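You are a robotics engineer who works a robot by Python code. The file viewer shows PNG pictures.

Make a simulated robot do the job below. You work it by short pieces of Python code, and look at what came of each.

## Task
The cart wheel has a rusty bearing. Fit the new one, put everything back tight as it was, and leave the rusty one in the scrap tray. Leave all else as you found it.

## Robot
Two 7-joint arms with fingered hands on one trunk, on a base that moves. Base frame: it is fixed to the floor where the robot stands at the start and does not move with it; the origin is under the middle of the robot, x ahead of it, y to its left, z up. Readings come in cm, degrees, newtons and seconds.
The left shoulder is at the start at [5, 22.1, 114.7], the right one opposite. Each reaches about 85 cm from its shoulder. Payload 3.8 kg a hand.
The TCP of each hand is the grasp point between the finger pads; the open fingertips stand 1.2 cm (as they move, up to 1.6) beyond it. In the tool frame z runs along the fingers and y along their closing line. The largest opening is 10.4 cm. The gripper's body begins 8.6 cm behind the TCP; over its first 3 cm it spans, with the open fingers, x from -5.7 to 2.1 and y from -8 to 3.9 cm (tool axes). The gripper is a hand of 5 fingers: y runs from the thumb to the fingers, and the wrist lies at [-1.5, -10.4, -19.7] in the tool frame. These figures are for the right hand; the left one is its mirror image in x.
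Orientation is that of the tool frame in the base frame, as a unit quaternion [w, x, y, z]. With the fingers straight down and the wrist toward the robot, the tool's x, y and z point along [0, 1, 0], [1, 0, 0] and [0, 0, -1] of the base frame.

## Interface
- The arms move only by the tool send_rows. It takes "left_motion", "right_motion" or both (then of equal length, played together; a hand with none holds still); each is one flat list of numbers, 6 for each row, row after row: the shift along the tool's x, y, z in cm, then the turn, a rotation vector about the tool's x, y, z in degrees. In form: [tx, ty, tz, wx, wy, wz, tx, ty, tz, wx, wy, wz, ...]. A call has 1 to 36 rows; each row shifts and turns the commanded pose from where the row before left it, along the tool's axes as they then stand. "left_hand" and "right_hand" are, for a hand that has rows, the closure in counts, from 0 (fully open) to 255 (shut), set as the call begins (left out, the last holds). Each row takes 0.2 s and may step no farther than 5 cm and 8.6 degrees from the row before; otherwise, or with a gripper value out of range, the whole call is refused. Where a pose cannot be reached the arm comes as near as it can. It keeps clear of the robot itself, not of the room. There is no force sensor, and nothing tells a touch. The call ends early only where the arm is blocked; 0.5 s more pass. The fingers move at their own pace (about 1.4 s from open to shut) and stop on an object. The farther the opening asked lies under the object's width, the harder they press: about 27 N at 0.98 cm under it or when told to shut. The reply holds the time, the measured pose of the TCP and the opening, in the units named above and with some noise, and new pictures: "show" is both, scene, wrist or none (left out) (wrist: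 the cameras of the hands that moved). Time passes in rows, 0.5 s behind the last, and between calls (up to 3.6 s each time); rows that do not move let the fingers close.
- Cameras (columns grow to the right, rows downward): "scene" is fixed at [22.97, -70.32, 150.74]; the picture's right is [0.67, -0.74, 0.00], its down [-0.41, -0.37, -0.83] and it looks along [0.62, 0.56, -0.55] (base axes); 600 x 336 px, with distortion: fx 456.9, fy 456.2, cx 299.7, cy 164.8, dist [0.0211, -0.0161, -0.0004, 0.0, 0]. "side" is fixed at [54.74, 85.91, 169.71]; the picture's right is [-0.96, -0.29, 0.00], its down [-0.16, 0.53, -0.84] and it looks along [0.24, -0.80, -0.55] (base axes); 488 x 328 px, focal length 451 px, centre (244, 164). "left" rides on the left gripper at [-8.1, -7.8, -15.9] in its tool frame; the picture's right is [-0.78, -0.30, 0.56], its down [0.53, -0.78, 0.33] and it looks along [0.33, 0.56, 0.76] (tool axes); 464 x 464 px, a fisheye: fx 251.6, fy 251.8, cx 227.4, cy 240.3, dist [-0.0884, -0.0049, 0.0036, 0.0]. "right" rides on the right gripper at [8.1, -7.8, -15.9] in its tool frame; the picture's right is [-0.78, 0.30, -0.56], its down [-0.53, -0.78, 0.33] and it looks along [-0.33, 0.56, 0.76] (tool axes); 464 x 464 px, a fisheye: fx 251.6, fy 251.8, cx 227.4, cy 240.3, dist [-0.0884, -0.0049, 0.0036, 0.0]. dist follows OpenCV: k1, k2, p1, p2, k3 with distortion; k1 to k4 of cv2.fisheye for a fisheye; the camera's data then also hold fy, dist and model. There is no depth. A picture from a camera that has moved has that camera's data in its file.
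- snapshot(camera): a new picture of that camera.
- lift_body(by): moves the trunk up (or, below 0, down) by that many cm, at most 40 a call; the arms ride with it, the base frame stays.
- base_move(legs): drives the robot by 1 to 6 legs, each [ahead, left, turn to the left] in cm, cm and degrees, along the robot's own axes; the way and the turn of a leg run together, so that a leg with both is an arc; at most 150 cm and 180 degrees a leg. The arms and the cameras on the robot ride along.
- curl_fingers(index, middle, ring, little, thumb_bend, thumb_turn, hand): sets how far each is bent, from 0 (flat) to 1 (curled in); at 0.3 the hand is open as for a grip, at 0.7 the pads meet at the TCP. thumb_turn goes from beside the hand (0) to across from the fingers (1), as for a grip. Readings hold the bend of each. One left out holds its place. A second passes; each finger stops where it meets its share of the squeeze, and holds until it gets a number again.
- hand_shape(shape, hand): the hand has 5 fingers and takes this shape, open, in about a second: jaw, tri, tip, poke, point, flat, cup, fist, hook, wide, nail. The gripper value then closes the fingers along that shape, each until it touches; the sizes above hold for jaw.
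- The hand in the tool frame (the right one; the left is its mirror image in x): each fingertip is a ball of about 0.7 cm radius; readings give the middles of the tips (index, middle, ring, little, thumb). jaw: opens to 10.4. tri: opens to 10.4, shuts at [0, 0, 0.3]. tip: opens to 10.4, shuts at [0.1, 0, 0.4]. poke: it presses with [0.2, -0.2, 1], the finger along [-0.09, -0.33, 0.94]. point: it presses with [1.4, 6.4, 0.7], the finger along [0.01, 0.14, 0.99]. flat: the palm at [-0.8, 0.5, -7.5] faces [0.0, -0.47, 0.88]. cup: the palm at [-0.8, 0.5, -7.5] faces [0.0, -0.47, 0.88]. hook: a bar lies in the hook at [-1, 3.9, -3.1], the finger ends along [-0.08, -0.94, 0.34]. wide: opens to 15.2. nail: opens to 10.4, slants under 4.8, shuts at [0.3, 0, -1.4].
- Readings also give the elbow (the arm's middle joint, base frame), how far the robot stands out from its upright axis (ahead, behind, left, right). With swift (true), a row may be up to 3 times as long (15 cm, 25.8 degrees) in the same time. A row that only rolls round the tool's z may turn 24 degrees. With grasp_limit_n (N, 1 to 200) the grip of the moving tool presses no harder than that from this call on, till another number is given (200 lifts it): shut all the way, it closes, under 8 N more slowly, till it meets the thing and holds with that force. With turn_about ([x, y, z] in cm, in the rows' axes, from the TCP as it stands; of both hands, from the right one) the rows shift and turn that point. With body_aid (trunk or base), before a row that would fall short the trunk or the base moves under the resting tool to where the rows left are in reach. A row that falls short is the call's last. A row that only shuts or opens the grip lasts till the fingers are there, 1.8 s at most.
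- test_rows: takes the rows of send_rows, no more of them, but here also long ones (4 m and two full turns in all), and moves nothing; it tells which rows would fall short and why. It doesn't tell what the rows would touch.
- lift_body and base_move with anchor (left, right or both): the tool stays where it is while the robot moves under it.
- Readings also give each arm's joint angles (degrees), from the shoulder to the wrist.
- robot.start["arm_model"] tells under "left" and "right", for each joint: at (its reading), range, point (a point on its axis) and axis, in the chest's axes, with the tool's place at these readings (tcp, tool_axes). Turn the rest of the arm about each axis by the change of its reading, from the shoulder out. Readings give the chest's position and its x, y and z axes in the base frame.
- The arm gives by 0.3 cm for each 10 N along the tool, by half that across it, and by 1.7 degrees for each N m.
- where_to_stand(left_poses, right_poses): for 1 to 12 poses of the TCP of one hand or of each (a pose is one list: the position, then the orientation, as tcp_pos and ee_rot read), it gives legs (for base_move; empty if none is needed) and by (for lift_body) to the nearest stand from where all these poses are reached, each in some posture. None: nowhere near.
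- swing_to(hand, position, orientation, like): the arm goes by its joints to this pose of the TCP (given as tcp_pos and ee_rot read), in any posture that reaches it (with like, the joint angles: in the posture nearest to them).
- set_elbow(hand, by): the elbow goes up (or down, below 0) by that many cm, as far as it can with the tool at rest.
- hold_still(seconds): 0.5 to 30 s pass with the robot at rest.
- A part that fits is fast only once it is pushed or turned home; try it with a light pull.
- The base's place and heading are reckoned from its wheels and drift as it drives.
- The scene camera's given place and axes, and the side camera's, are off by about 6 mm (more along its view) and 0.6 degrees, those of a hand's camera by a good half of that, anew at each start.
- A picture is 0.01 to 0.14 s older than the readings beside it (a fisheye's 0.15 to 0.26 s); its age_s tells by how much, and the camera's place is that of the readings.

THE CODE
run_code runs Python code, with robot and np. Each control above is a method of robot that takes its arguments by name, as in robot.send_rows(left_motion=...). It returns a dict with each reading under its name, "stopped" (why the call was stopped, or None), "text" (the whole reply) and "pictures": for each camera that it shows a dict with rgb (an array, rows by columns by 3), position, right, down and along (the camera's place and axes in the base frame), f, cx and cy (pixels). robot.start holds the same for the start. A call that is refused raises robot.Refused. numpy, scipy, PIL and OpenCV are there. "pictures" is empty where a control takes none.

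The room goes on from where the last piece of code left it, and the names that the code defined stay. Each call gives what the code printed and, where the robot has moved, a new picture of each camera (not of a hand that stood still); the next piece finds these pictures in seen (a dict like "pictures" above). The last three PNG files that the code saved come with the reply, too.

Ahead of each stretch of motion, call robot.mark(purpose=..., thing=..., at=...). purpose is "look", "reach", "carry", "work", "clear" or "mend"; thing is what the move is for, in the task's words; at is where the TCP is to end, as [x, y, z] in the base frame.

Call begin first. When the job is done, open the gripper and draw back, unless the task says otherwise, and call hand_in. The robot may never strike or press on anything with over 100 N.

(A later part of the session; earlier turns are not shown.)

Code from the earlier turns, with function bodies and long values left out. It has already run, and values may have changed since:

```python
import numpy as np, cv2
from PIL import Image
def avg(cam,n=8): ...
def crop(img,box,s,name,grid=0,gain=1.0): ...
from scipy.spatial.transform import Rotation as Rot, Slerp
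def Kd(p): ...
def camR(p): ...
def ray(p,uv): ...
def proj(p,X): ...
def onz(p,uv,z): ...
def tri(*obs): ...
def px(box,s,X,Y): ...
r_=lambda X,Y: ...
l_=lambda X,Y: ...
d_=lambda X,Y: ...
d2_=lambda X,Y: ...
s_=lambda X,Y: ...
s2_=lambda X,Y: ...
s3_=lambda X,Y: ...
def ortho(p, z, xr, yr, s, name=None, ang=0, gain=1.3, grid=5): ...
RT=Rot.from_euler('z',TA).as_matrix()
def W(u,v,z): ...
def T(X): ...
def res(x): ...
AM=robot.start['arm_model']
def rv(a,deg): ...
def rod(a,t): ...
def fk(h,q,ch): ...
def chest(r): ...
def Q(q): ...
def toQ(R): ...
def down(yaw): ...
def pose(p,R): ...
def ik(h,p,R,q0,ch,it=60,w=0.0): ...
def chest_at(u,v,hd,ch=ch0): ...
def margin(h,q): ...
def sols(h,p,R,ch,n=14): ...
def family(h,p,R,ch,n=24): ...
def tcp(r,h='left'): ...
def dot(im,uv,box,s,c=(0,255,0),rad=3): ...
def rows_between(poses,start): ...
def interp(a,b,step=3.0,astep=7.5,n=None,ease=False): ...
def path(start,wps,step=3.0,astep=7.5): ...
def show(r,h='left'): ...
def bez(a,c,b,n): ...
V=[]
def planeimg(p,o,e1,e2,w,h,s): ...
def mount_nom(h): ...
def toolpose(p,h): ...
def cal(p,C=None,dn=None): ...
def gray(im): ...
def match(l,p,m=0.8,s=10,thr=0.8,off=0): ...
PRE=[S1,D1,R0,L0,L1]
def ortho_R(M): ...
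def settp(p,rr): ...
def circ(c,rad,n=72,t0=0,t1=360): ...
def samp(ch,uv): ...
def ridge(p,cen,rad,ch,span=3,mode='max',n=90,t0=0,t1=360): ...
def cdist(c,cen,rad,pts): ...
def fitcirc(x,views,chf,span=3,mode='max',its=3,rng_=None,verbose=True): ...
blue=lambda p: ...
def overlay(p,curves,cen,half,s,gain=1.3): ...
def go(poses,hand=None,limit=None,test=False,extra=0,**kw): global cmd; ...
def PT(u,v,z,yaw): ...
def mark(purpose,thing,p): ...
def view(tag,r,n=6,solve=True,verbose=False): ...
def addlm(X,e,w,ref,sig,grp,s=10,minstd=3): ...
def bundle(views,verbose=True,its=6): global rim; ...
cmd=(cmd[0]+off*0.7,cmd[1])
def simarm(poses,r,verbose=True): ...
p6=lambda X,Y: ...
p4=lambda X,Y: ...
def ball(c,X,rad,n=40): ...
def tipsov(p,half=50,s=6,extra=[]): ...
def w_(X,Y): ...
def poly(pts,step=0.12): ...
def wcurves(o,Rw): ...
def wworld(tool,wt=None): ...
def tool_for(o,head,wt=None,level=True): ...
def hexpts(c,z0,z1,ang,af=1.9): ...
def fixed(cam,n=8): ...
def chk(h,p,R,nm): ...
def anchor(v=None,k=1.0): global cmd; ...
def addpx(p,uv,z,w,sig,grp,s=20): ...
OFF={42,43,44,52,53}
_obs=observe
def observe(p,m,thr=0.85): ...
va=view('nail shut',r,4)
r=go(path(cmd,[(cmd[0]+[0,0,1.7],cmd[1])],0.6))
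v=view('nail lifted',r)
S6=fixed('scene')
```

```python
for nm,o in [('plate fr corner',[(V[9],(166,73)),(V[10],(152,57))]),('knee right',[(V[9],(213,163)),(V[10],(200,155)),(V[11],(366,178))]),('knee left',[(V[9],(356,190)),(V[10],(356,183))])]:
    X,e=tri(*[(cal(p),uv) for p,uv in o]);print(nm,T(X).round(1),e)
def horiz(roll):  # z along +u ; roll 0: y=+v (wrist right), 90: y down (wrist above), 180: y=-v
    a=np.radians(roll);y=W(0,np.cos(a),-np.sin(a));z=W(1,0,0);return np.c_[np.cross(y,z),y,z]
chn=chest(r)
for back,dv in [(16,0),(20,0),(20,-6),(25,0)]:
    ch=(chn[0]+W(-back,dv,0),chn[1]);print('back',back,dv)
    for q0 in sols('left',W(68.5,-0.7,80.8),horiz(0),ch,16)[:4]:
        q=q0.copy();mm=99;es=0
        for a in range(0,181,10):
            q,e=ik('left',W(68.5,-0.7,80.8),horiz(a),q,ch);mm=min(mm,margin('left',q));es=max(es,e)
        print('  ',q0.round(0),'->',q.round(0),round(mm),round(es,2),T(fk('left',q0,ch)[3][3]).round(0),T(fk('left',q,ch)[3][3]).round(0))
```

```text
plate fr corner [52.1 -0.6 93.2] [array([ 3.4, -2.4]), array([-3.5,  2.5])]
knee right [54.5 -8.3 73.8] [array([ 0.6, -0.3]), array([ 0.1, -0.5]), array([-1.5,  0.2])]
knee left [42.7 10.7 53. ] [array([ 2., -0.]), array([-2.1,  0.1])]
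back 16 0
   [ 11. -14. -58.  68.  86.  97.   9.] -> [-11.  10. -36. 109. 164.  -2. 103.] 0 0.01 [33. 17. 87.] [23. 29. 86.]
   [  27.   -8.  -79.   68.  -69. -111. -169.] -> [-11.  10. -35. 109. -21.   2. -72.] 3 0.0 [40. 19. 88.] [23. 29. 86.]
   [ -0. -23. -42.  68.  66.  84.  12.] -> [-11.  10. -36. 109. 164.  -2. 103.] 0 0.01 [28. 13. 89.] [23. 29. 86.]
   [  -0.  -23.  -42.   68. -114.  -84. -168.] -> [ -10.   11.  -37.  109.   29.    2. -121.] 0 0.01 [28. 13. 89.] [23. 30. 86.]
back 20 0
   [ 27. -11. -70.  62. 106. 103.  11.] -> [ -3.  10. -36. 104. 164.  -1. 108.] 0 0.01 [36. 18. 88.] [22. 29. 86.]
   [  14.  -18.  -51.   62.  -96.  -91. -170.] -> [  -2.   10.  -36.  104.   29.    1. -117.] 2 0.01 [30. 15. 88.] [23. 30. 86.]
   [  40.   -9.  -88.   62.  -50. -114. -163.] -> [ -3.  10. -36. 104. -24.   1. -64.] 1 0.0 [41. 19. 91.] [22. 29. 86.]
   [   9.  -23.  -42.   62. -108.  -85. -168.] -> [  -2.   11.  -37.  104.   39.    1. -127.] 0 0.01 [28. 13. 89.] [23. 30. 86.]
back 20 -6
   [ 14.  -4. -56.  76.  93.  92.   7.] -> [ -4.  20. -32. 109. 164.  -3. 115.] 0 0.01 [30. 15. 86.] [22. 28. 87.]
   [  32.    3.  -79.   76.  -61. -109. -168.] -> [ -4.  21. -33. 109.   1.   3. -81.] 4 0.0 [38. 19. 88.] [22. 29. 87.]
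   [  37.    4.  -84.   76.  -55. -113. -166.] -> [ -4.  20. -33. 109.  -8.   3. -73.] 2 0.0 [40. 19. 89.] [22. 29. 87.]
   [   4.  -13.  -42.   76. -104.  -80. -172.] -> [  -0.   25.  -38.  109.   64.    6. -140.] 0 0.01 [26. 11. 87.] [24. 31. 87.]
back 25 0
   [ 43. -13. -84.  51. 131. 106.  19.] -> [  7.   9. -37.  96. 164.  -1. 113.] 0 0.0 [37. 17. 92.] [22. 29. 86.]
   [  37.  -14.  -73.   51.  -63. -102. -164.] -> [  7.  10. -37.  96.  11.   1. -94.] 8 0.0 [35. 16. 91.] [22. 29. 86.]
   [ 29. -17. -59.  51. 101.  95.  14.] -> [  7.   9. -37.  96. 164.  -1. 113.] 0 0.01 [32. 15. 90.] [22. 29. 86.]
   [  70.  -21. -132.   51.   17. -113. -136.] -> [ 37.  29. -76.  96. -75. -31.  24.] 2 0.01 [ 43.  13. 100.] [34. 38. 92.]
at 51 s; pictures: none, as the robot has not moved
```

```python
def track(h,poses,q0,ch,grad=True):
    q=np.array(q0,float);out=[]
    m=AM[h]
    for p,R in poses:
        q,e=ik(h,p,R,q,ch);out.append((q.copy(),e))
    return out
for back,dv in [(18,0),(22,0),(22,-8),(26,0),(26,-8),(22,-14)]:
    ch=(chn[0]+W(-back,dv,0),chn[1])
    hp=(W(64,-0.7,82),horiz(180))
    st=(cmd[0]+W(-back,dv,6),cmd[1])
    o=track('left',interp(st,hp,n=14)+[(W(68.5,-0.7,80.8),horiz(a)) for a in range(180,-1,-10)],r['left_joint angles'],ch)
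    print(back,dv,'B',o[14][0].round(0),'end',o[-1][0].round(0),[round(margin('left',q)) for q,e in o],round(max(e for q,e in o),2))
```

```text
18 0 B [ -1.  16. -42. 107. -96.  -7.  12.] end [   5.  -22.  -44.   65. -108.  -86. -169.] [29, 25, 22, 19, 16, 15, 14, 14, 14, 16, 18, 22, 26, 30, 37, 13, 5, 0, 0, 0, 0, 0, 0, 0, 0, 0, 0, 0, 0, 0, 0, 1, 1] 12.63
22 0 B [  0.   9. -35. 101. -65.   1. -22.] end [  48.  -10.  -96.   58.  -36. -115. -157.] [30, 26, 23, 21, 19, 17, 17, 17, 18, 20, 22, 26, 30, 35, 32, 40, 38, 36, 36, 36, 37, 38, 36, 30, 23, 18, 13, 9, 5, 2, 0, 0, 0] 0.01
22 -8 B [ -2.  21. -30. 107. -40.   5. -38.] end [  45.    7.  -92.   77.  -43. -115. -161.] [29, 25, 22, 19, 16, 14, 13, 13, 13, 15, 17, 20, 24, 29, 37, 34, 31, 29, 28, 27, 28, 28, 30, 32, 27, 21, 15, 10, 6, 2, 0, 0, 0] 0.01
26 0 B [  8.   9. -36.  95. -50.   1. -33.] end [  63.  -17. -119.   48.   -2. -112. -144.] [30, 28, 25, 23, 21, 20, 20, 21, 22, 24, 27, 30, 35, 35, 32, 42, 44, 43, 42, 42, 43, 42, 39, 34, 28, 23, 19, 14, 11, 8, 6, 4, 3] 0.01
26 -8 B [  6.  21. -33. 100. -28.   4. -45.] end [  59.    3. -107.   70.  -20. -115. -150.] [30, 26, 23, 21, 19, 17, 16, 16, 17, 19, 22, 25, 29, 34, 44, 40, 38, 36, 35, 34, 34, 35, 37, 38, 31, 25, 20, 15, 11, 7, 4, 1, 0] 0.01
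22 -14 B [ -5.  30. -25. 109. -25.   9. -46.] end [  46.   18.  -94.   87.  -41. -115. -159.] [29, 24, 21, 17, 14, 12, 11, 10, 11, 12, 15, 18, 22, 27, 35, 32, 29, 27, 25, 24, 23, 23, 24, 26, 28, 26, 20, 14, 9, 5, 2, 0, 0] 0.01
at 51 s; pictures: none, as the robot has not moved
```

```python
for back,dv in [(18,0),(20,-4),(22,0),(22,-8),(26,0)]:
    ch=(chn[0]+W(-back,dv,0),chn[1])
    hp=(W(64,-0.7,82),horiz(180))
    st=(cmd[0]+W(-back,dv,6),cmd[1])
    o=track('left',interp(st,hp,n=14)+[(W(68.5,-0.7,80.8),horiz(a)) for a in range(180,361,10)],r['left_joint angles'],ch)
    print(back,dv,'B',o[14][0].round(0),'end',o[-1][0].round(0),[round(margin('left',q)) for q,e in o][13:],round(max(e for q,e in o),2),[T(fk('left',o[k][0],ch)[3][3]).round(0).tolist() for k in (14,23,32)])
```

```text
18 0 B [ -1.  16. -42. 107. -96.  -7.  12.] end [ 12.  -3. -60.  74. -85. -98. 172.] [30, 37, 41, 45, 46, 43, 42, 40, 36, 32, 28, 25, 21, 18, 15, 7, 0, 0, 0, 0] 10.72 [[25.0, 32.0, 86.0], [35.0, 26.0, 86.0], [31.0, 22.0, 86.0]]
20 -4 B [ -5.  14. -32. 107. -59.   4. -26.] end [  0. -23. -33.  72.  63.  75.  12.] [29, 37, 26, 19, 15, 11, 8, 6, 3, 1, 0, 0, 0, 0, 0, 0, 0, 0, 0, 0] 0.01 [[21.0, 28.0, 86.0], [23.0, 10.0, 88.0], [24.0, 9.0, 88.0]]
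22 0 B [  0.   9. -35. 101. -65.   1. -22.] end [ 14. -23. -43.  58.  76.  86.  12.] [35, 32, 18, 11, 7, 4, 1, 0, 0, 0, 0, 0, 0, 0, 0, 0, 0, 0, 0, 0] 0.01 [[22.0, 29.0, 85.0], [24.0, 14.0, 88.0], [28.0, 13.0, 89.0]]
22 -8 B [ -2.  21. -30. 107. -40.   5. -38.] end [ -2. -23. -26.  77.  60.  67.  12.] [29, 37, 37, 31, 27, 23, 20, 17, 14, 11, 9, 6, 3, 1, 0, 0, 0, 0, 0, 0] 0.01 [[21.0, 27.0, 87.0], [22.0, 10.0, 86.0], [22.0, 5.0, 88.0]]
26 0 B [  8.   9. -36.  95. -50.   1. -33.] end [ 24. -23. -45.  48.  85.  87.  14.] [35, 32, 22, 16, 11, 8, 5, 2, 0, 0, 0, 0, 0, 0, 0, 0, 0, 0, 0, 0] 0.01 [[22.0, 29.0, 86.0], [25.0, 14.0, 88.0], [29.0, 13.0, 90.0]]
at 51 s; pictures: none, as the robot has not moved
```

```python
mark('mend','dropped wrench: lay it down to turn it right side up',cmd[0]+W(-0.6,0,-1.55))
r=go(path(cmd,[(cmd[0]+W(-0.6,0,-1.55),cmd[1])],0.55))
r=go([],hand=172,extra=1)
r=go(path(cmd,[(cmd[0]+W(0,0,2),cmd[1],1.0),(cmd[0]+W(-0.5,0,5.5),cmd[1],1.8)]))
v=view('wrench laid',r)
S7=fixed('scene')
Image.fromarray(np.hstack([ortho(cal(p),81.0,(64,96),(-10,10),28,ang=-22.5,grid=1) for p in (S7,v)])).save('a.png')
```

```text
t 52.1 stopped None | tcp(uvz) [79.35 -1.   79.62] yaw -92.3 z [ 0.004 -0.001 -1.   ] | w 1.35 | q [37.2, 20.3, -48.2, 106.4, 58.8, -79.0, -36.6] elbow [61. 34. 91.]
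   read-cmd [0.35 0.   0.14] [-0.06  0.25  0.02] tips [[-0.27, 1.48, -1.43], [0.93, -0.33, -5.86], [2.48, -0.37, -6.54], [3.65, -0.68, -6.98], [-0.36, -1.6, -1.59]]
t 53.6 stopped None | tcp(uvz) [79.36 -1.01 79.6 ] yaw -92.3 z [ 0.004 -0.001 -1.   ] | w 3.37 | q [37.2, 20.3, -48.2, 106.4, 58.8, -79.0, -36.6] elbow [61. 34. 91.]
   read-cmd [ 0.36 -0.01  0.12] [-0.06  0.25  0.02] tips [[-0.23, 2.29, -1.38], [0.99, -0.35, -4.73], [2.5, -0.75, -5.56], [3.63, -0.89, -6.32], [-0.17, -2.55, -1.52]]
t 54.8 stopped None | tcp(uvz) [78.76 -0.88 85.14] yaw -92.3 z [ 0.002 -0.002 -1.   ] | w 3.38 | q [40.9, 20.0, -46.1, 111.8, 61.2, -85.1, -30.8] elbow [63. 34. 92.]
   read-cmd [0.26 0.12 0.16] [-0.09  0.14  0.02] tips [[-0.23, 2.5, -1.45], [0.99, -0.35, -4.73], [2.5, -0.75, -5.56], [3.62, -0.91, -6.21], [-0.17, -2.55, -1.52]]
view 17 wrench laid n 5 tool [78.79 -0.83 84.76] tool-cmd [ 0.29  0.17 -0.22] [0.17 0.05 0.19] mount [ 0.35 -0.22  0.16 -0.42  0.28 -0.19]
at 55 s; pictures: scene, left, side, a.png
```

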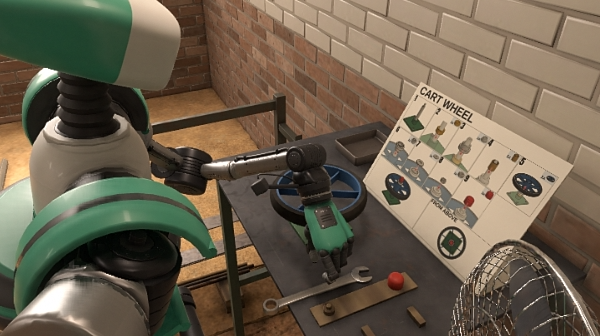

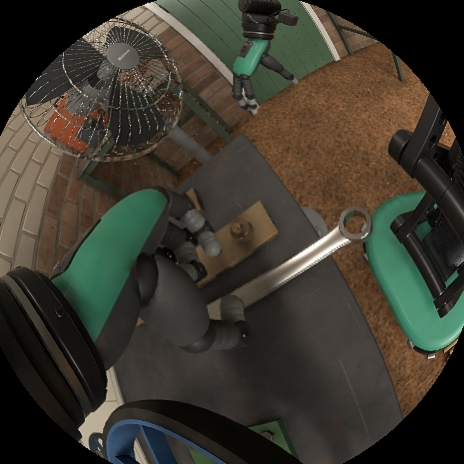

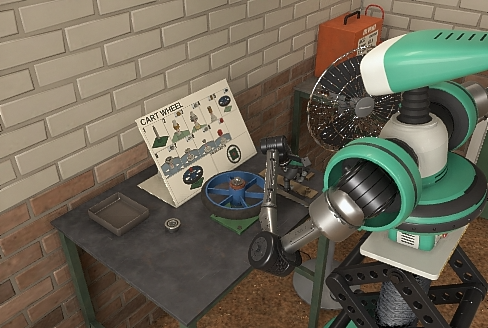

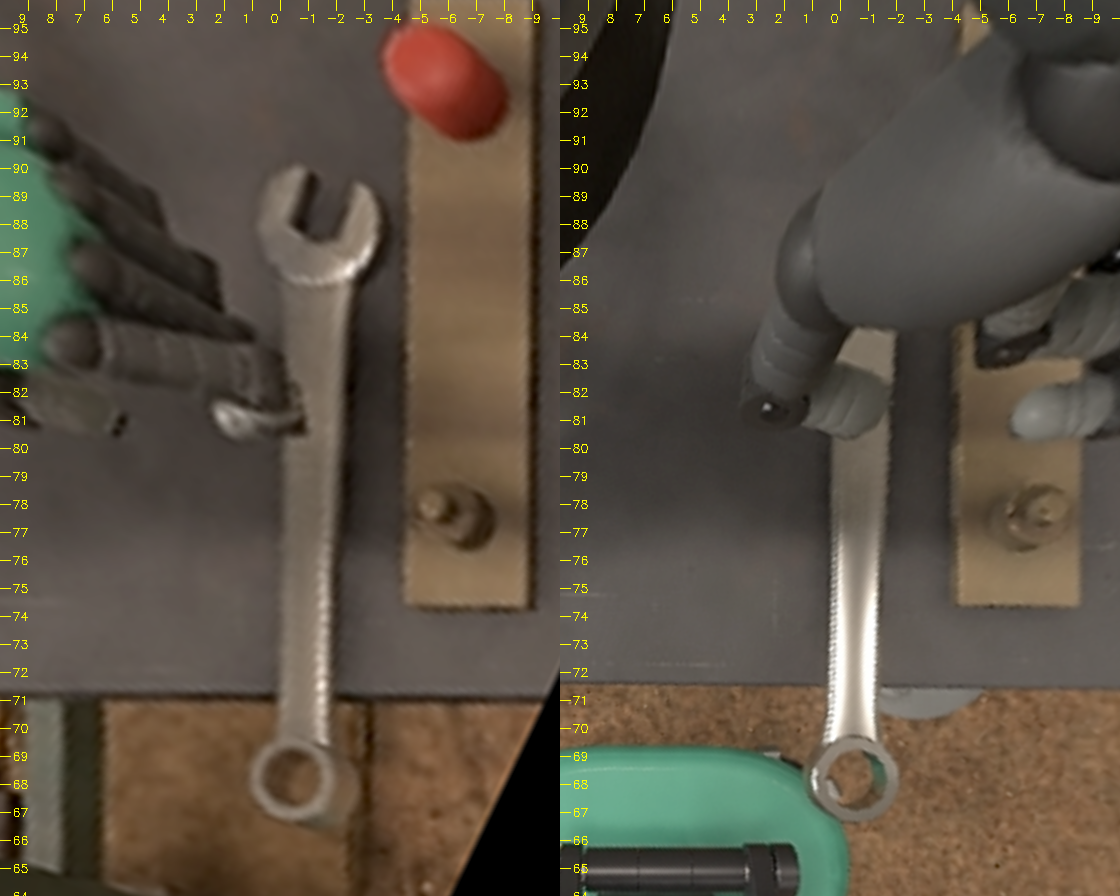

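```python
tcp0=tcp
DR=[np.eye(3),np.zeros(3)]
def tcp(r,h='left'):
    t,R=tcp0(r,h);return DR[0]@t+DR[1],DR[0]@R
def settp(p,rr):
    a=toolpose(p,p['kind']);b=tcp0(rr,p['kind']);p['tp']=(DR[0]@((a[0]+b[0])/2)+DR[1],DR[0]@ortho_R(a[1]+b[1]))
def basepose(r):
    x,y,h=r['robot x, y, heading'];return Rot.from_euler('z',np.radians(h)).as_matrix(),np.array([x,y,0])
def drive(legs):
    global cmd,r
    R0_,t0_=basepose(r);r=robot.base_move(legs=legs);R1_,t1_=basepose(r);M=R1_@R0_.T
    cmd=(t1_+M@(cmd[0]-t0_),M@cmd[1]);show(r);print('base',T(t1_).round(2),r['robot x, y, heading'],'read-cmd',T(tcp(r)[0]-cmd[0]).round(2))
print(r['robot x, y, heading'])
mark('mend','dropped wrench: take its ring to turn it right side up',W(67.9,-0.5,80.7))
drive([[-25,-3,0]])
RG=np.array([68.25,-0.5,80.68])
Rh=Rot.from_euler('z',np.radians(-2.5)).as_matrix()
def hz(roll): return Rh@horiz(roll)
ps=path(cmd,[(W(63.5,-0.3,80.9),hz(180))],3,6.5)
go(ps,test=True)
go(ps+path(ps[-1],[(W(67.85,-0.5,80.7),hz(180))])+[(W(67.85,-0.5,82),hz(a)) for a in range(160,-1,-20)],test=True)
```

```text
[39.41, -12.11, -22.2]
t 57.0 stopped None | tcp(uvz) [54.03 -4.23 85.09] yaw -92.6 z [ 0.004  0.001 -1.   ] | w 3.38 | q [41.0, 19.9, -46.1, 111.6, 61.3, -85.2, -30.9] elbow [38. 31. 92.]
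base [16.3   0.54  0.  ] [15.26, -5.74, -22.5] read-cmd [0.31 0.32 0.11]
14 rows: every row is in reach
25 rows: every row is in reach
at 57 s; pictures: scene, right, left, side
```

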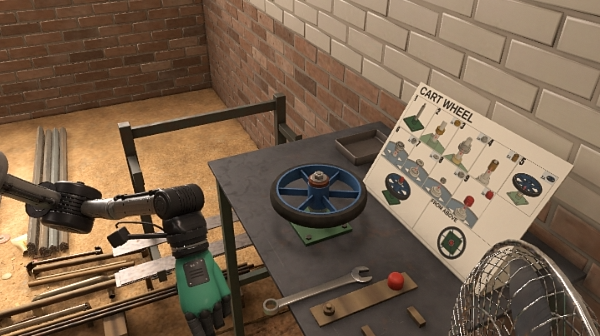

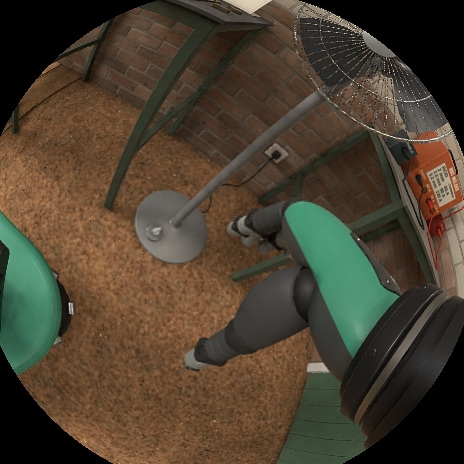

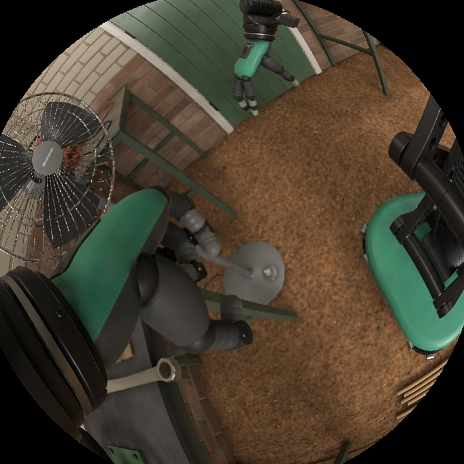

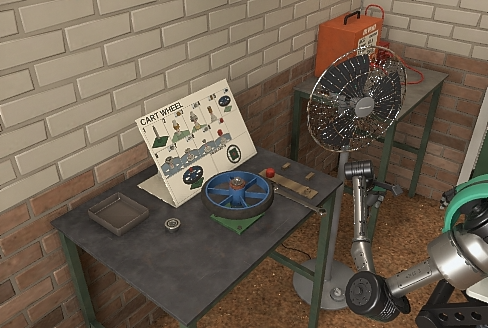

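```python
def rawview(tag,r,n=6):
    p=avg('left',n);p['tag']=tag;p['r']={k:v for k,v in r.items() if k not in('pictures','text')};p['kind']='left';p['pre']=0;p['cmd']=cmd;settp(p,r);return p
vb0=rawview('back0',r)
r=robot.hand_shape(shape='tri',hand='left')
r=go(ps,hand=135)
vb=rawview('back1',r);S8=fixed('scene');D8=fixed('side')
c=cal(vb);t,R=c['tool'];print(T(t))
rc=[circ(W(RG[0],RG[1],z),1.53) for z in (80.2,81.15)]
tips=lambda cc:[ball(cc,t+R@np.array(x),0.7) for x in np.array(r['left_fingertips'])[[0,1,4]]]
Image.fromarray(np.hstack([overlay(vb,rc+tips(c),t+W(2,0,0),50,6,1.6),overlay(vb0,rc,W(*RG),25,12,1.4)])).save('a.png')
Image.fromarray(np.hstack([overlay(S8,rc+tips(cal(S8)),t+W(2,0,0),30,10,1.6),overlay(D8,rc+tips(cal(D8)),t+W(2,0,0),25,12,1.6)])).save('b.png')
```

```text
t 61.3 stopped None | tcp(uvz) [63.84  0.22 80.97] yaw -92.2 z [ 0.999 -0.039  0.008] | w 4.87 | q [-3.1, 18.7, -33.8, 107.8, -35.7, 3.3, -45.9] elbow [18. 31. 87.]
   read-cmd [0.34 0.52 0.07] [0.27 0.46 0.18] tips [[-0.9, 3.25, 0.39], [0.87, 3.22, 0.43], [2.45, -0.66, -5.44], [3.67, -0.8, -6.18], [0.03, -3.24, 0.26]]
[63.82004595  0.17100585 80.89912381]
at 61 s; pictures: scene, left, side, a.png, b.png
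```

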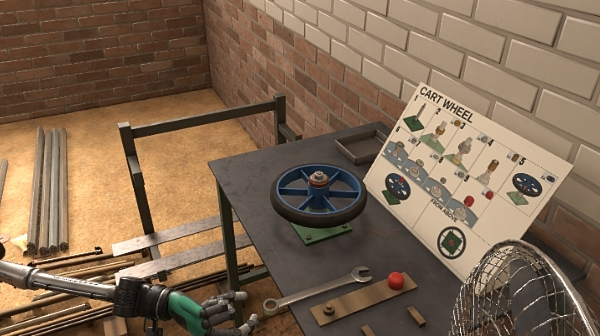

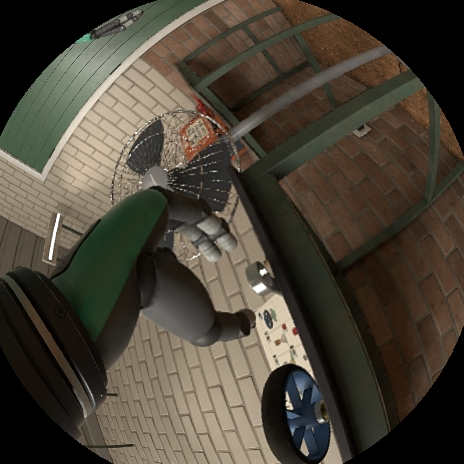

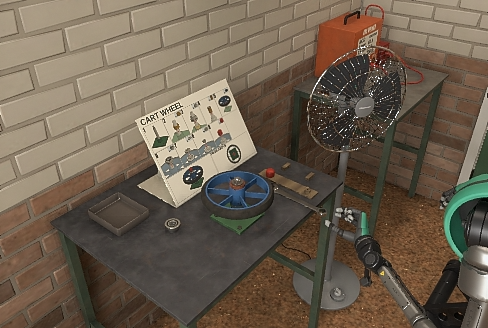

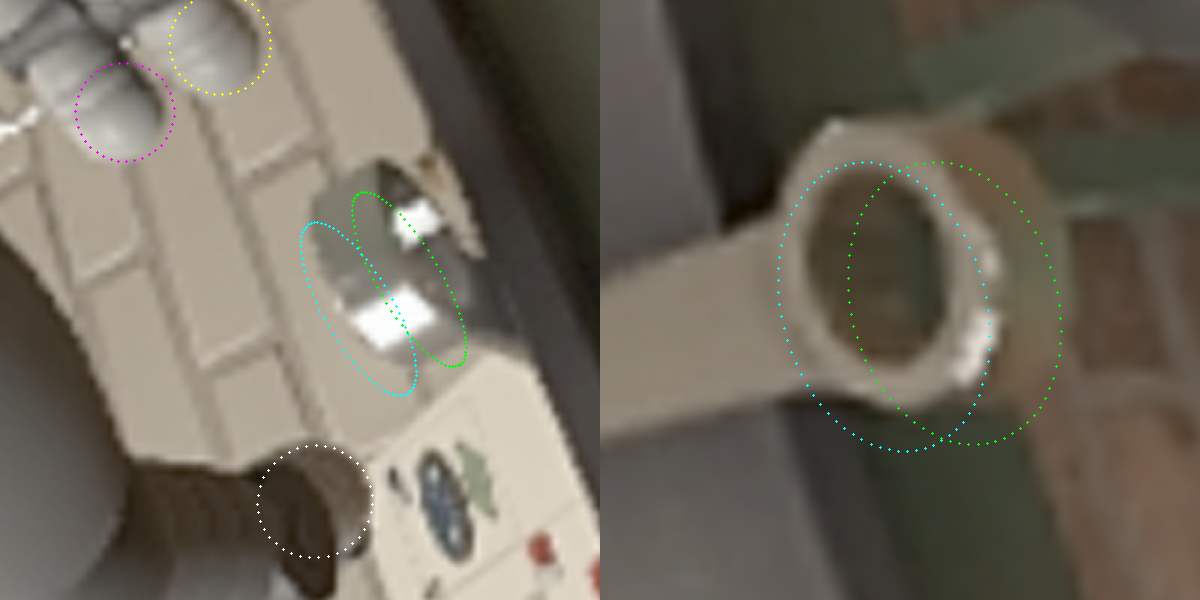

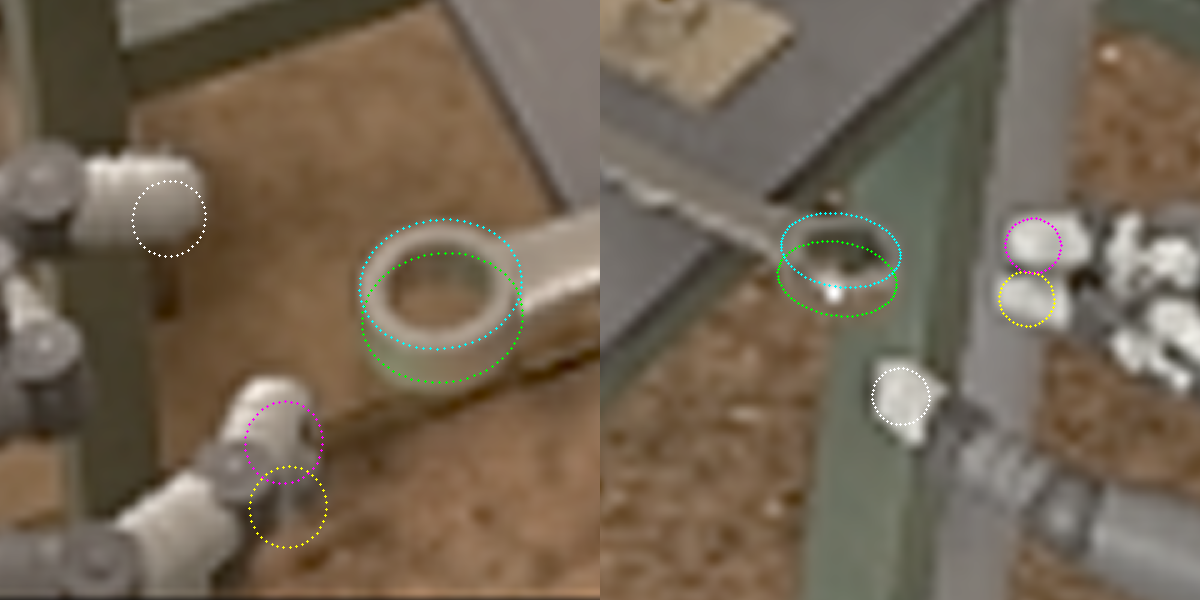

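```python
m1=proj(cal(vb),W(*RG))[0]+np.array([12,-35])/6;m0=proj(cal(vb0),W(*RG))[0]+np.array([6,-42])/12
X,e=tri((cal(vb),m1),(cal(vb0),m0));print(T(X),e)
rc=[circ(X+[0,0,dz],1.53) for dz in (-0.55,0.55)]
Image.fromarray(np.hstack([overlay(vb,rc,X,25,12,1.6),overlay(vb0,rc,X,25,12,1.4)])).save('a.png')
```

```text
[68.35657073 -0.97531427 80.33      ] [array([-0. , -0.1]), array([-0. ,  0.1])]
at 61 s; pictures: a.png
```

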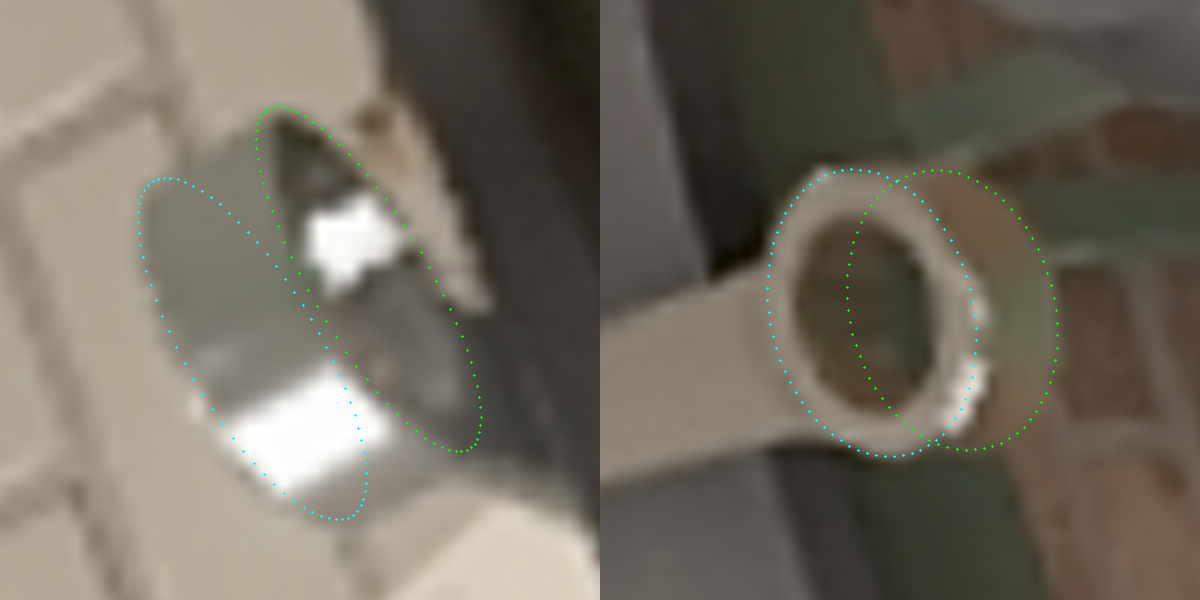

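```python
anchor(vb)
RG2=T(X)
G=W(RG2[0]-0.4,RG2[1]-0.12,RG2[2]+0.03)
r=go(path(cmd,[(G+W(-2.5,0.1,0),hz(180),1.2),(G,hz(180),0.9)]))
vc=rawview('ring pregrip',r,4)
r=go([],hand=255,limit=16,extra=1)
vd=rawview('ring grip',r,4);S8=fixed('scene')
Image.fromarray(np.hstack([tipsov(vc,40,7.5),tipsov(vd,40,7.5)])).save('a.png')
crop(S8['rgb'],(230,255,390,336),7,'b.png',10,1.4)
```

```text
t 62.9 stopped None | tcp(uvz) [67.99 -1.29 80.47] yaw -92.2 z [ 0.999 -0.038  0.006] | w 4.87 | q [5.2, 15.7, -35.6, 99.5, -34.8, 3.3, -44.6] elbow [22. 29. 86.]
   read-cmd [ 0.03 -0.19  0.11] [0.35 0.32 0.07] tips [[-0.9, 3.25, 0.39], [0.87, 3.22, 0.43], [2.45, -0.66, -5.44], [3.67, -0.8, -6.18], [0.03, -3.24, 0.26]]
t 64.3 stopped None | tcp(uvz) [68.12 -1.22 80.62] yaw -92.2 z [ 0.999 -0.038  0.006] | w 1.98 | q [5.3, 15.7, -35.7, 99.6, -34.7, 3.2, -44.5] elbow [22. 29. 86.]
   read-cmd [ 0.17 -0.13  0.26] [0.35 0.32 0.07] tips [[-0.89, 1.29, 0.4], [0.94, 1.42, 0.38], [2.45, -0.66, -5.44], [3.67, -0.8, -6.18], [0.0, -2.28, 0.31]]
at 64 s; pictures: scene, left, side, a.png, b.png
```

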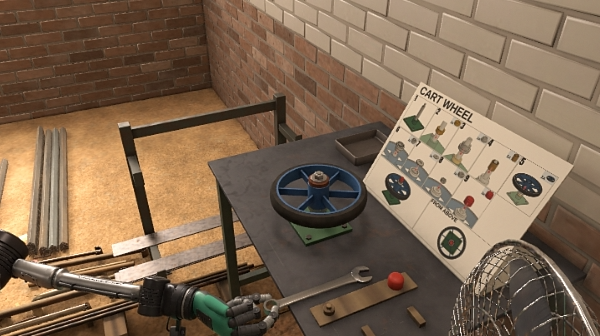

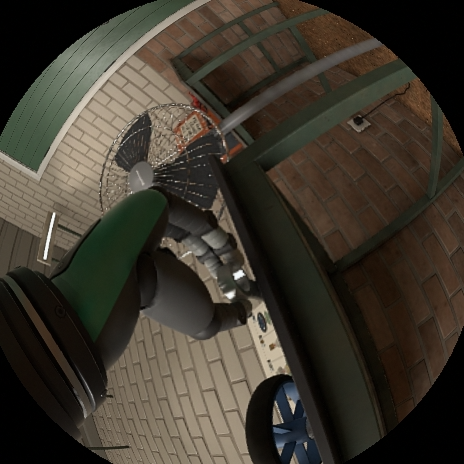

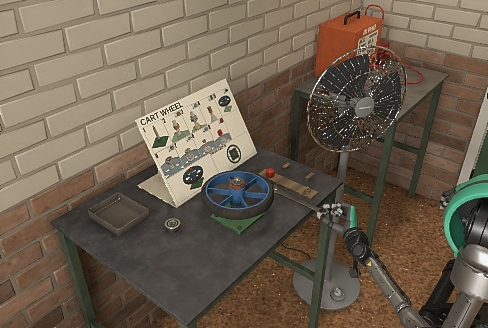

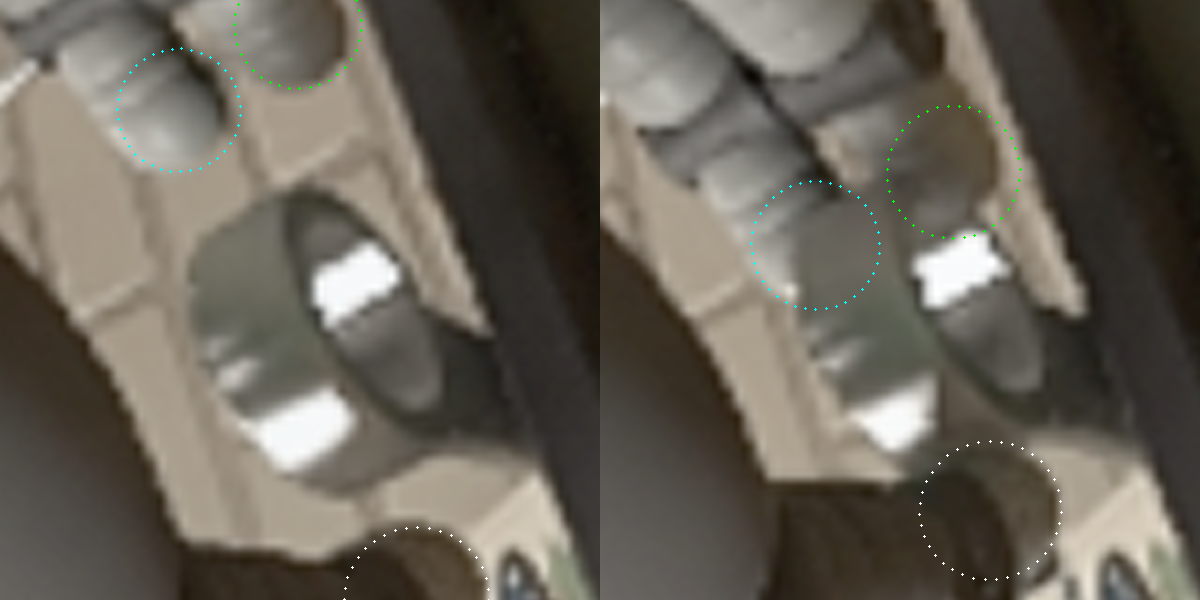

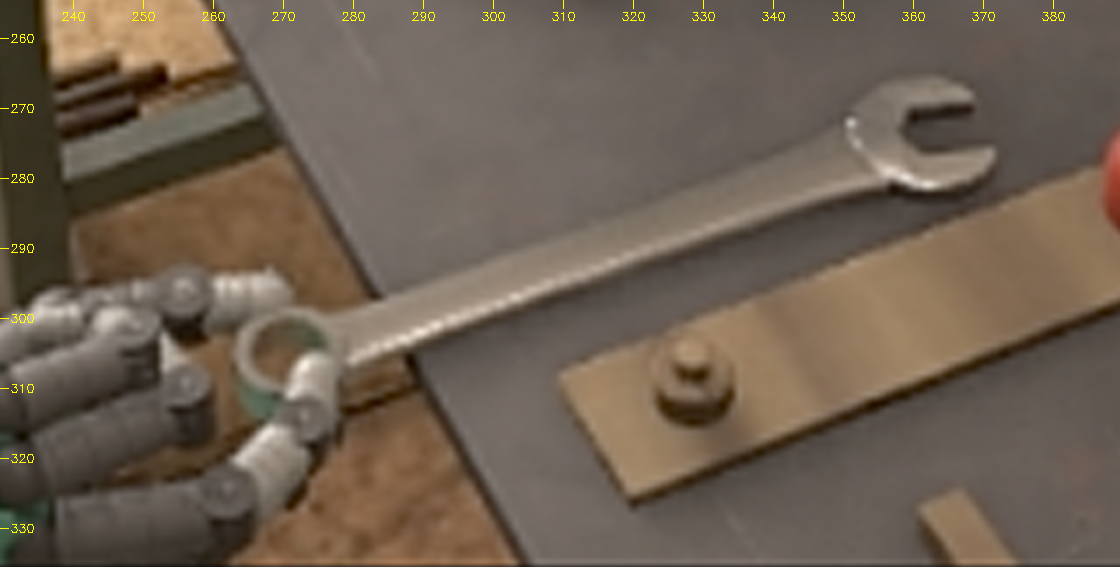

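```python
C0=cmd[0]+cmd[1]@[0,-0.28,0.4]
ps=[]
for a in [180,174]+list(range(166,10,-8))+[6,0]:
    R_=hz(a);lift=0.25+1.6*np.sin(np.radians(a))**0.6 if 0<a<180 else 0.25
    ps.append((C0+[0,0,lift]-R_@[0,-0.28,0.4],R_))
go(ps,test=True)
mark('mend','dropped wrench: roll it right side up',ps[-1][0])
r=go(ps)
ve=rawview('rolled',r,4);S8=fixed('scene')
crop(S8['rgb'],(230,245,390,336),7,'b.png',10,1.4)
Image.fromarray(tipsov(ve,60,7.5)).save('a.png')
```

```text
24 rows: every row is in reach
t 69.6 stopped None | tcp(uvz) [67.98 -0.6  80.77] yaw 87.9 z [ 0.999 -0.036  0.002] | w 1.16 | q [55.1, -3.3, -104.0, 65.4, -26.2, -115.2, -153.4] elbow [42. 18. 94.]
   read-cmd [ 0.   -0.06  0.16] [-0.43 -0.11  0.27] tips [[-0.92, 1.47, 0.48], [1.06, 0.26, -0.12], [2.46, -0.52, -6.57], [3.67, -0.54, -6.99], [-0.28, -1.87, 0.34]]
at 70 s; pictures: scene, left, side, b.png, a.png
```

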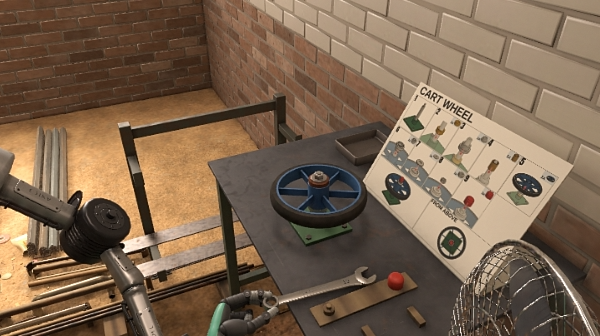

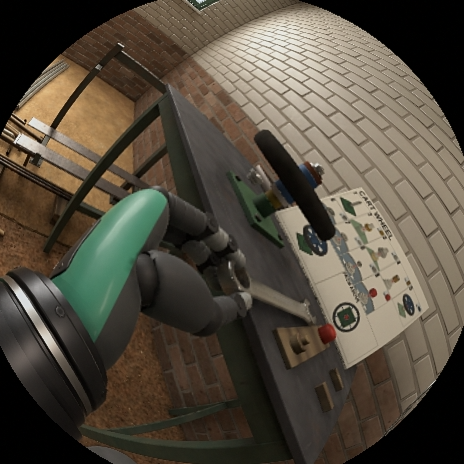

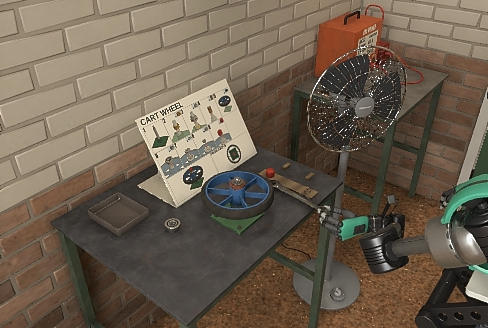

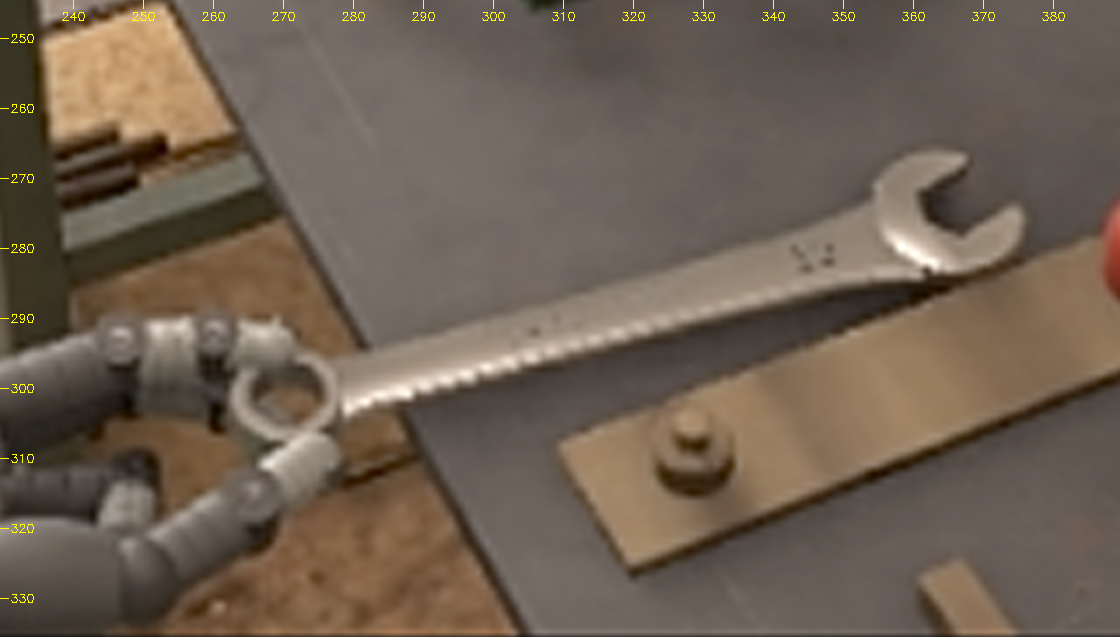

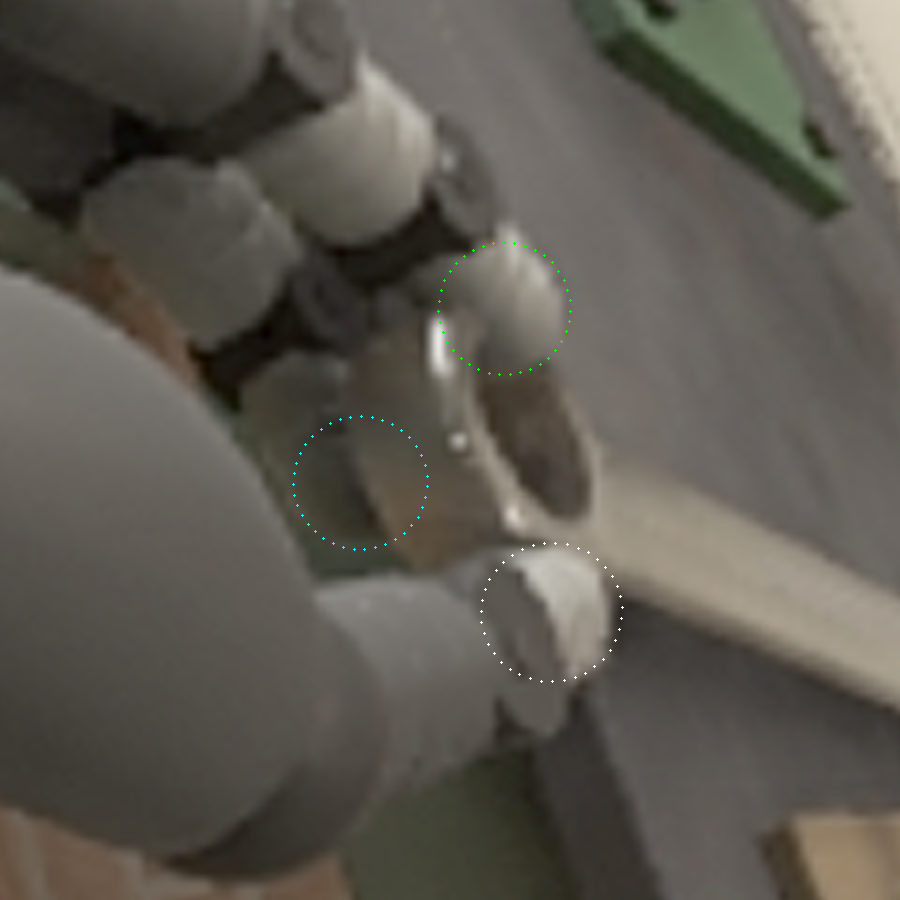

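```python
r=go([(cmd[0]+[0,0,-0.3],cmd[1]),(cmd[0]+[0,0,-0.6],cmd[1])])
r=go([(cmd[0]+[0,0,-0.15],cmd[1]),(cmd[0]+[0,0,-0.3],cmd[1])],hand=120,extra=3)
vf=rawview('released',r,4);S8=fixed('scene')
crop(S8['rgb'],(230,245,390,336),7,'b.png',10,1.4)
Image.fromarray(tipsov(vf,60,7.5)).save('a.png')
```

```text
t 70.4 stopped None | tcp(uvz) [68.01 -0.7  80.18] yaw 87.7 z [ 0.999 -0.041  0.005] | w 1.13 | q [52.5, -3.2, -101.1, 63.9, -30.3, -113.4, -154.2] elbow [41. 19. 94.]
   read-cmd [ 0.03 -0.16  0.17] [-0.17 -0.27 -0.11] tips [[-0.92, 1.47, 0.48], [1.06, 0.26, -0.12], [2.46, -0.52, -6.57], [3.67, -0.54, -6.99], [-0.06, -1.93, 0.33]]
t 71.9 stopped None | tcp(uvz) [68.15 -0.65 79.93] yaw 87.7 z [ 0.999 -0.041  0.001] | w 5.78 | q [50.1, -3.1, -98.0, 63.3, -34.4, -112.1, -155.7] elbow [40. 19. 93.]
   read-cmd [ 0.17 -0.12  0.22] [-0.17 -0.08  0.02] tips [[-0.83, 3.49, 0.44], [0.86, 4.09, 0.21], [2.51, -0.7, -5.8], [3.64, -0.8, -6.34], [-0.03, -3.52, 0.3]]
at 72 s; pictures: scene, left, side, b.png, a.png
```

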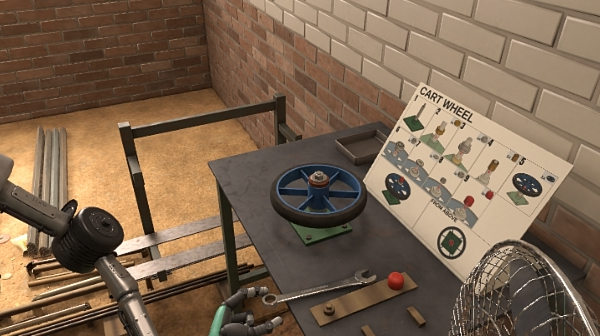

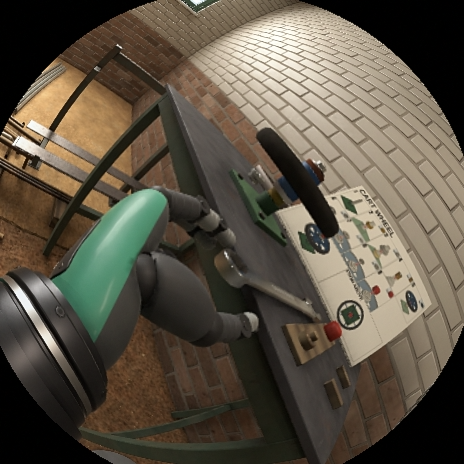

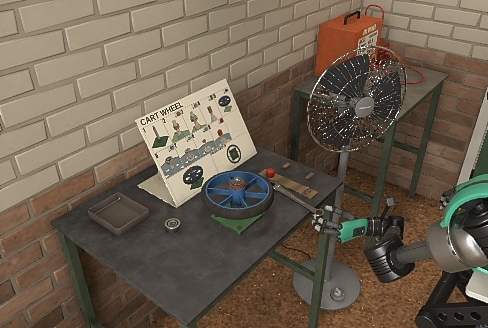

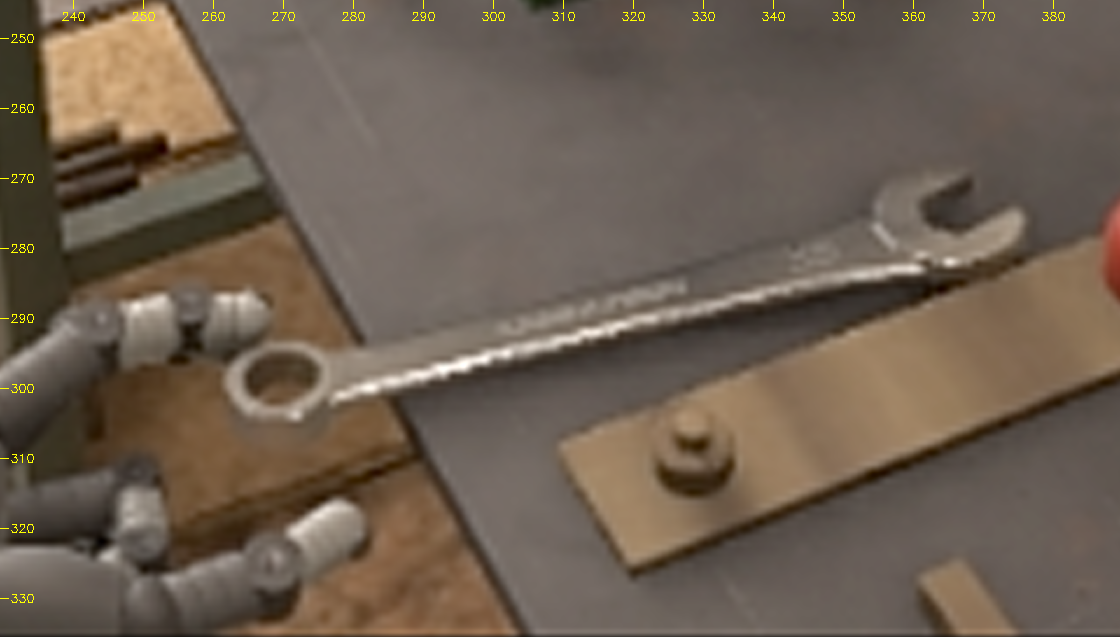

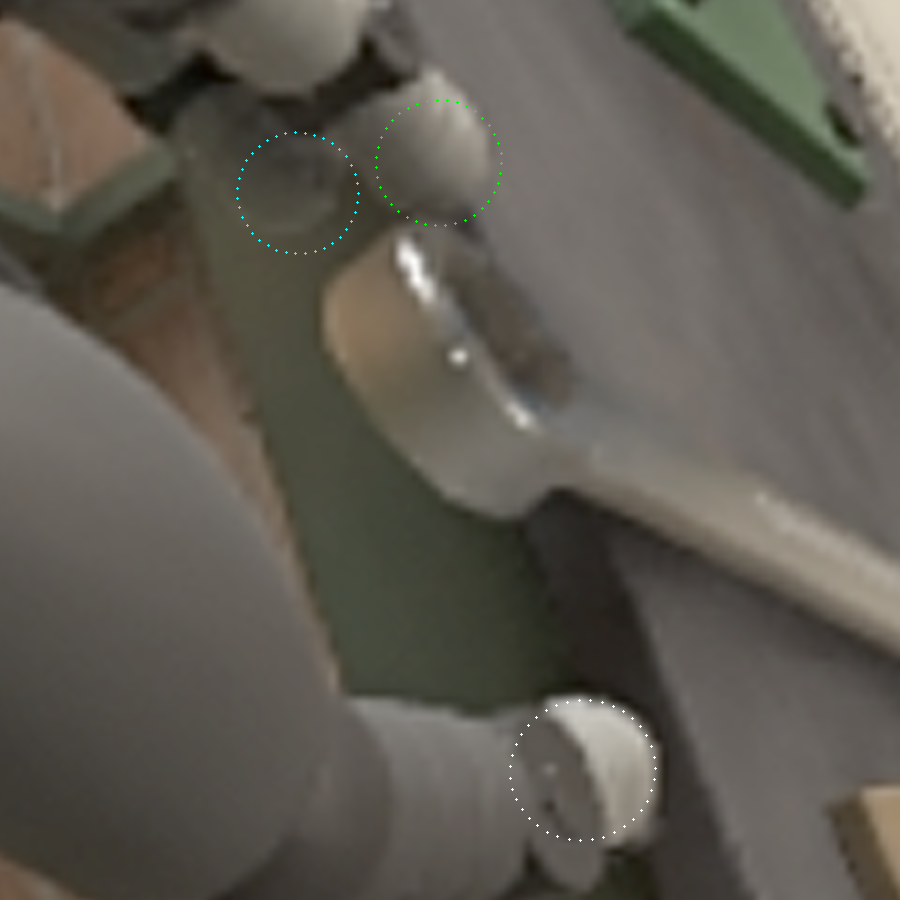

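```python
ps=path(cmd,[(cmd[0]+cmd[1]@[0,0,-4.0],cmd[1])],2.0)
p0=ps[-1][0];p1=W(52.5,-4.3,86.5);n=28
for k in range(1,n+1):
    t=k/n;s=t*t*(3-2*t)
    Rp=Rot.from_rotvec(W(0,1,0)*np.radians(90*t**1.3)).as_matrix()
    Ry=Rot.from_euler('z',np.radians(-2.5-5*t)).as_matrix()
    ps.append((p0+(p1-p0)*s+W(0,0,2*np.sin(np.pi*t)),Ry@Rp@horiz(180*t)))
rows=np.array(rows_between(ps,cmd)).reshape(-1,6);print(np.linalg.norm(rows[:,3:],axis=1).max(),RT.T@ps[-1][1])
go(ps,test=True)
o=track('left',ps,r['left_joint angles'],chest(r));print(o[-1][0].round(0),T(fk('left',o[-1][0],chest(r))[3][3]).round(0),[round(margin('left',q)) for q,e in o])
```

```text
7.504518416260966 [[ 9.91444861e-01 -1.30526192e-01  8.36532250e-17]
 [-1.30526192e-01 -9.91444861e-01  3.83762515e-17]
 [ 1.11022302e-16 -3.38761539e-17 -1.00000000e+00]]
30 rows: every row is in reach
[  14.  -23.  -19.  115.   18. -115.  -67.] [27. 11. 89.] [0, 0, 1, 2, 3, 4, 5, 5, 5, 5, 5, 4, 3, 2, 1, 0, 0, 0, 0, 0, 0, 0, 0, 0, 0, 0, 0, 0, 0, 0]
at 72 s; pictures: scene, side
```

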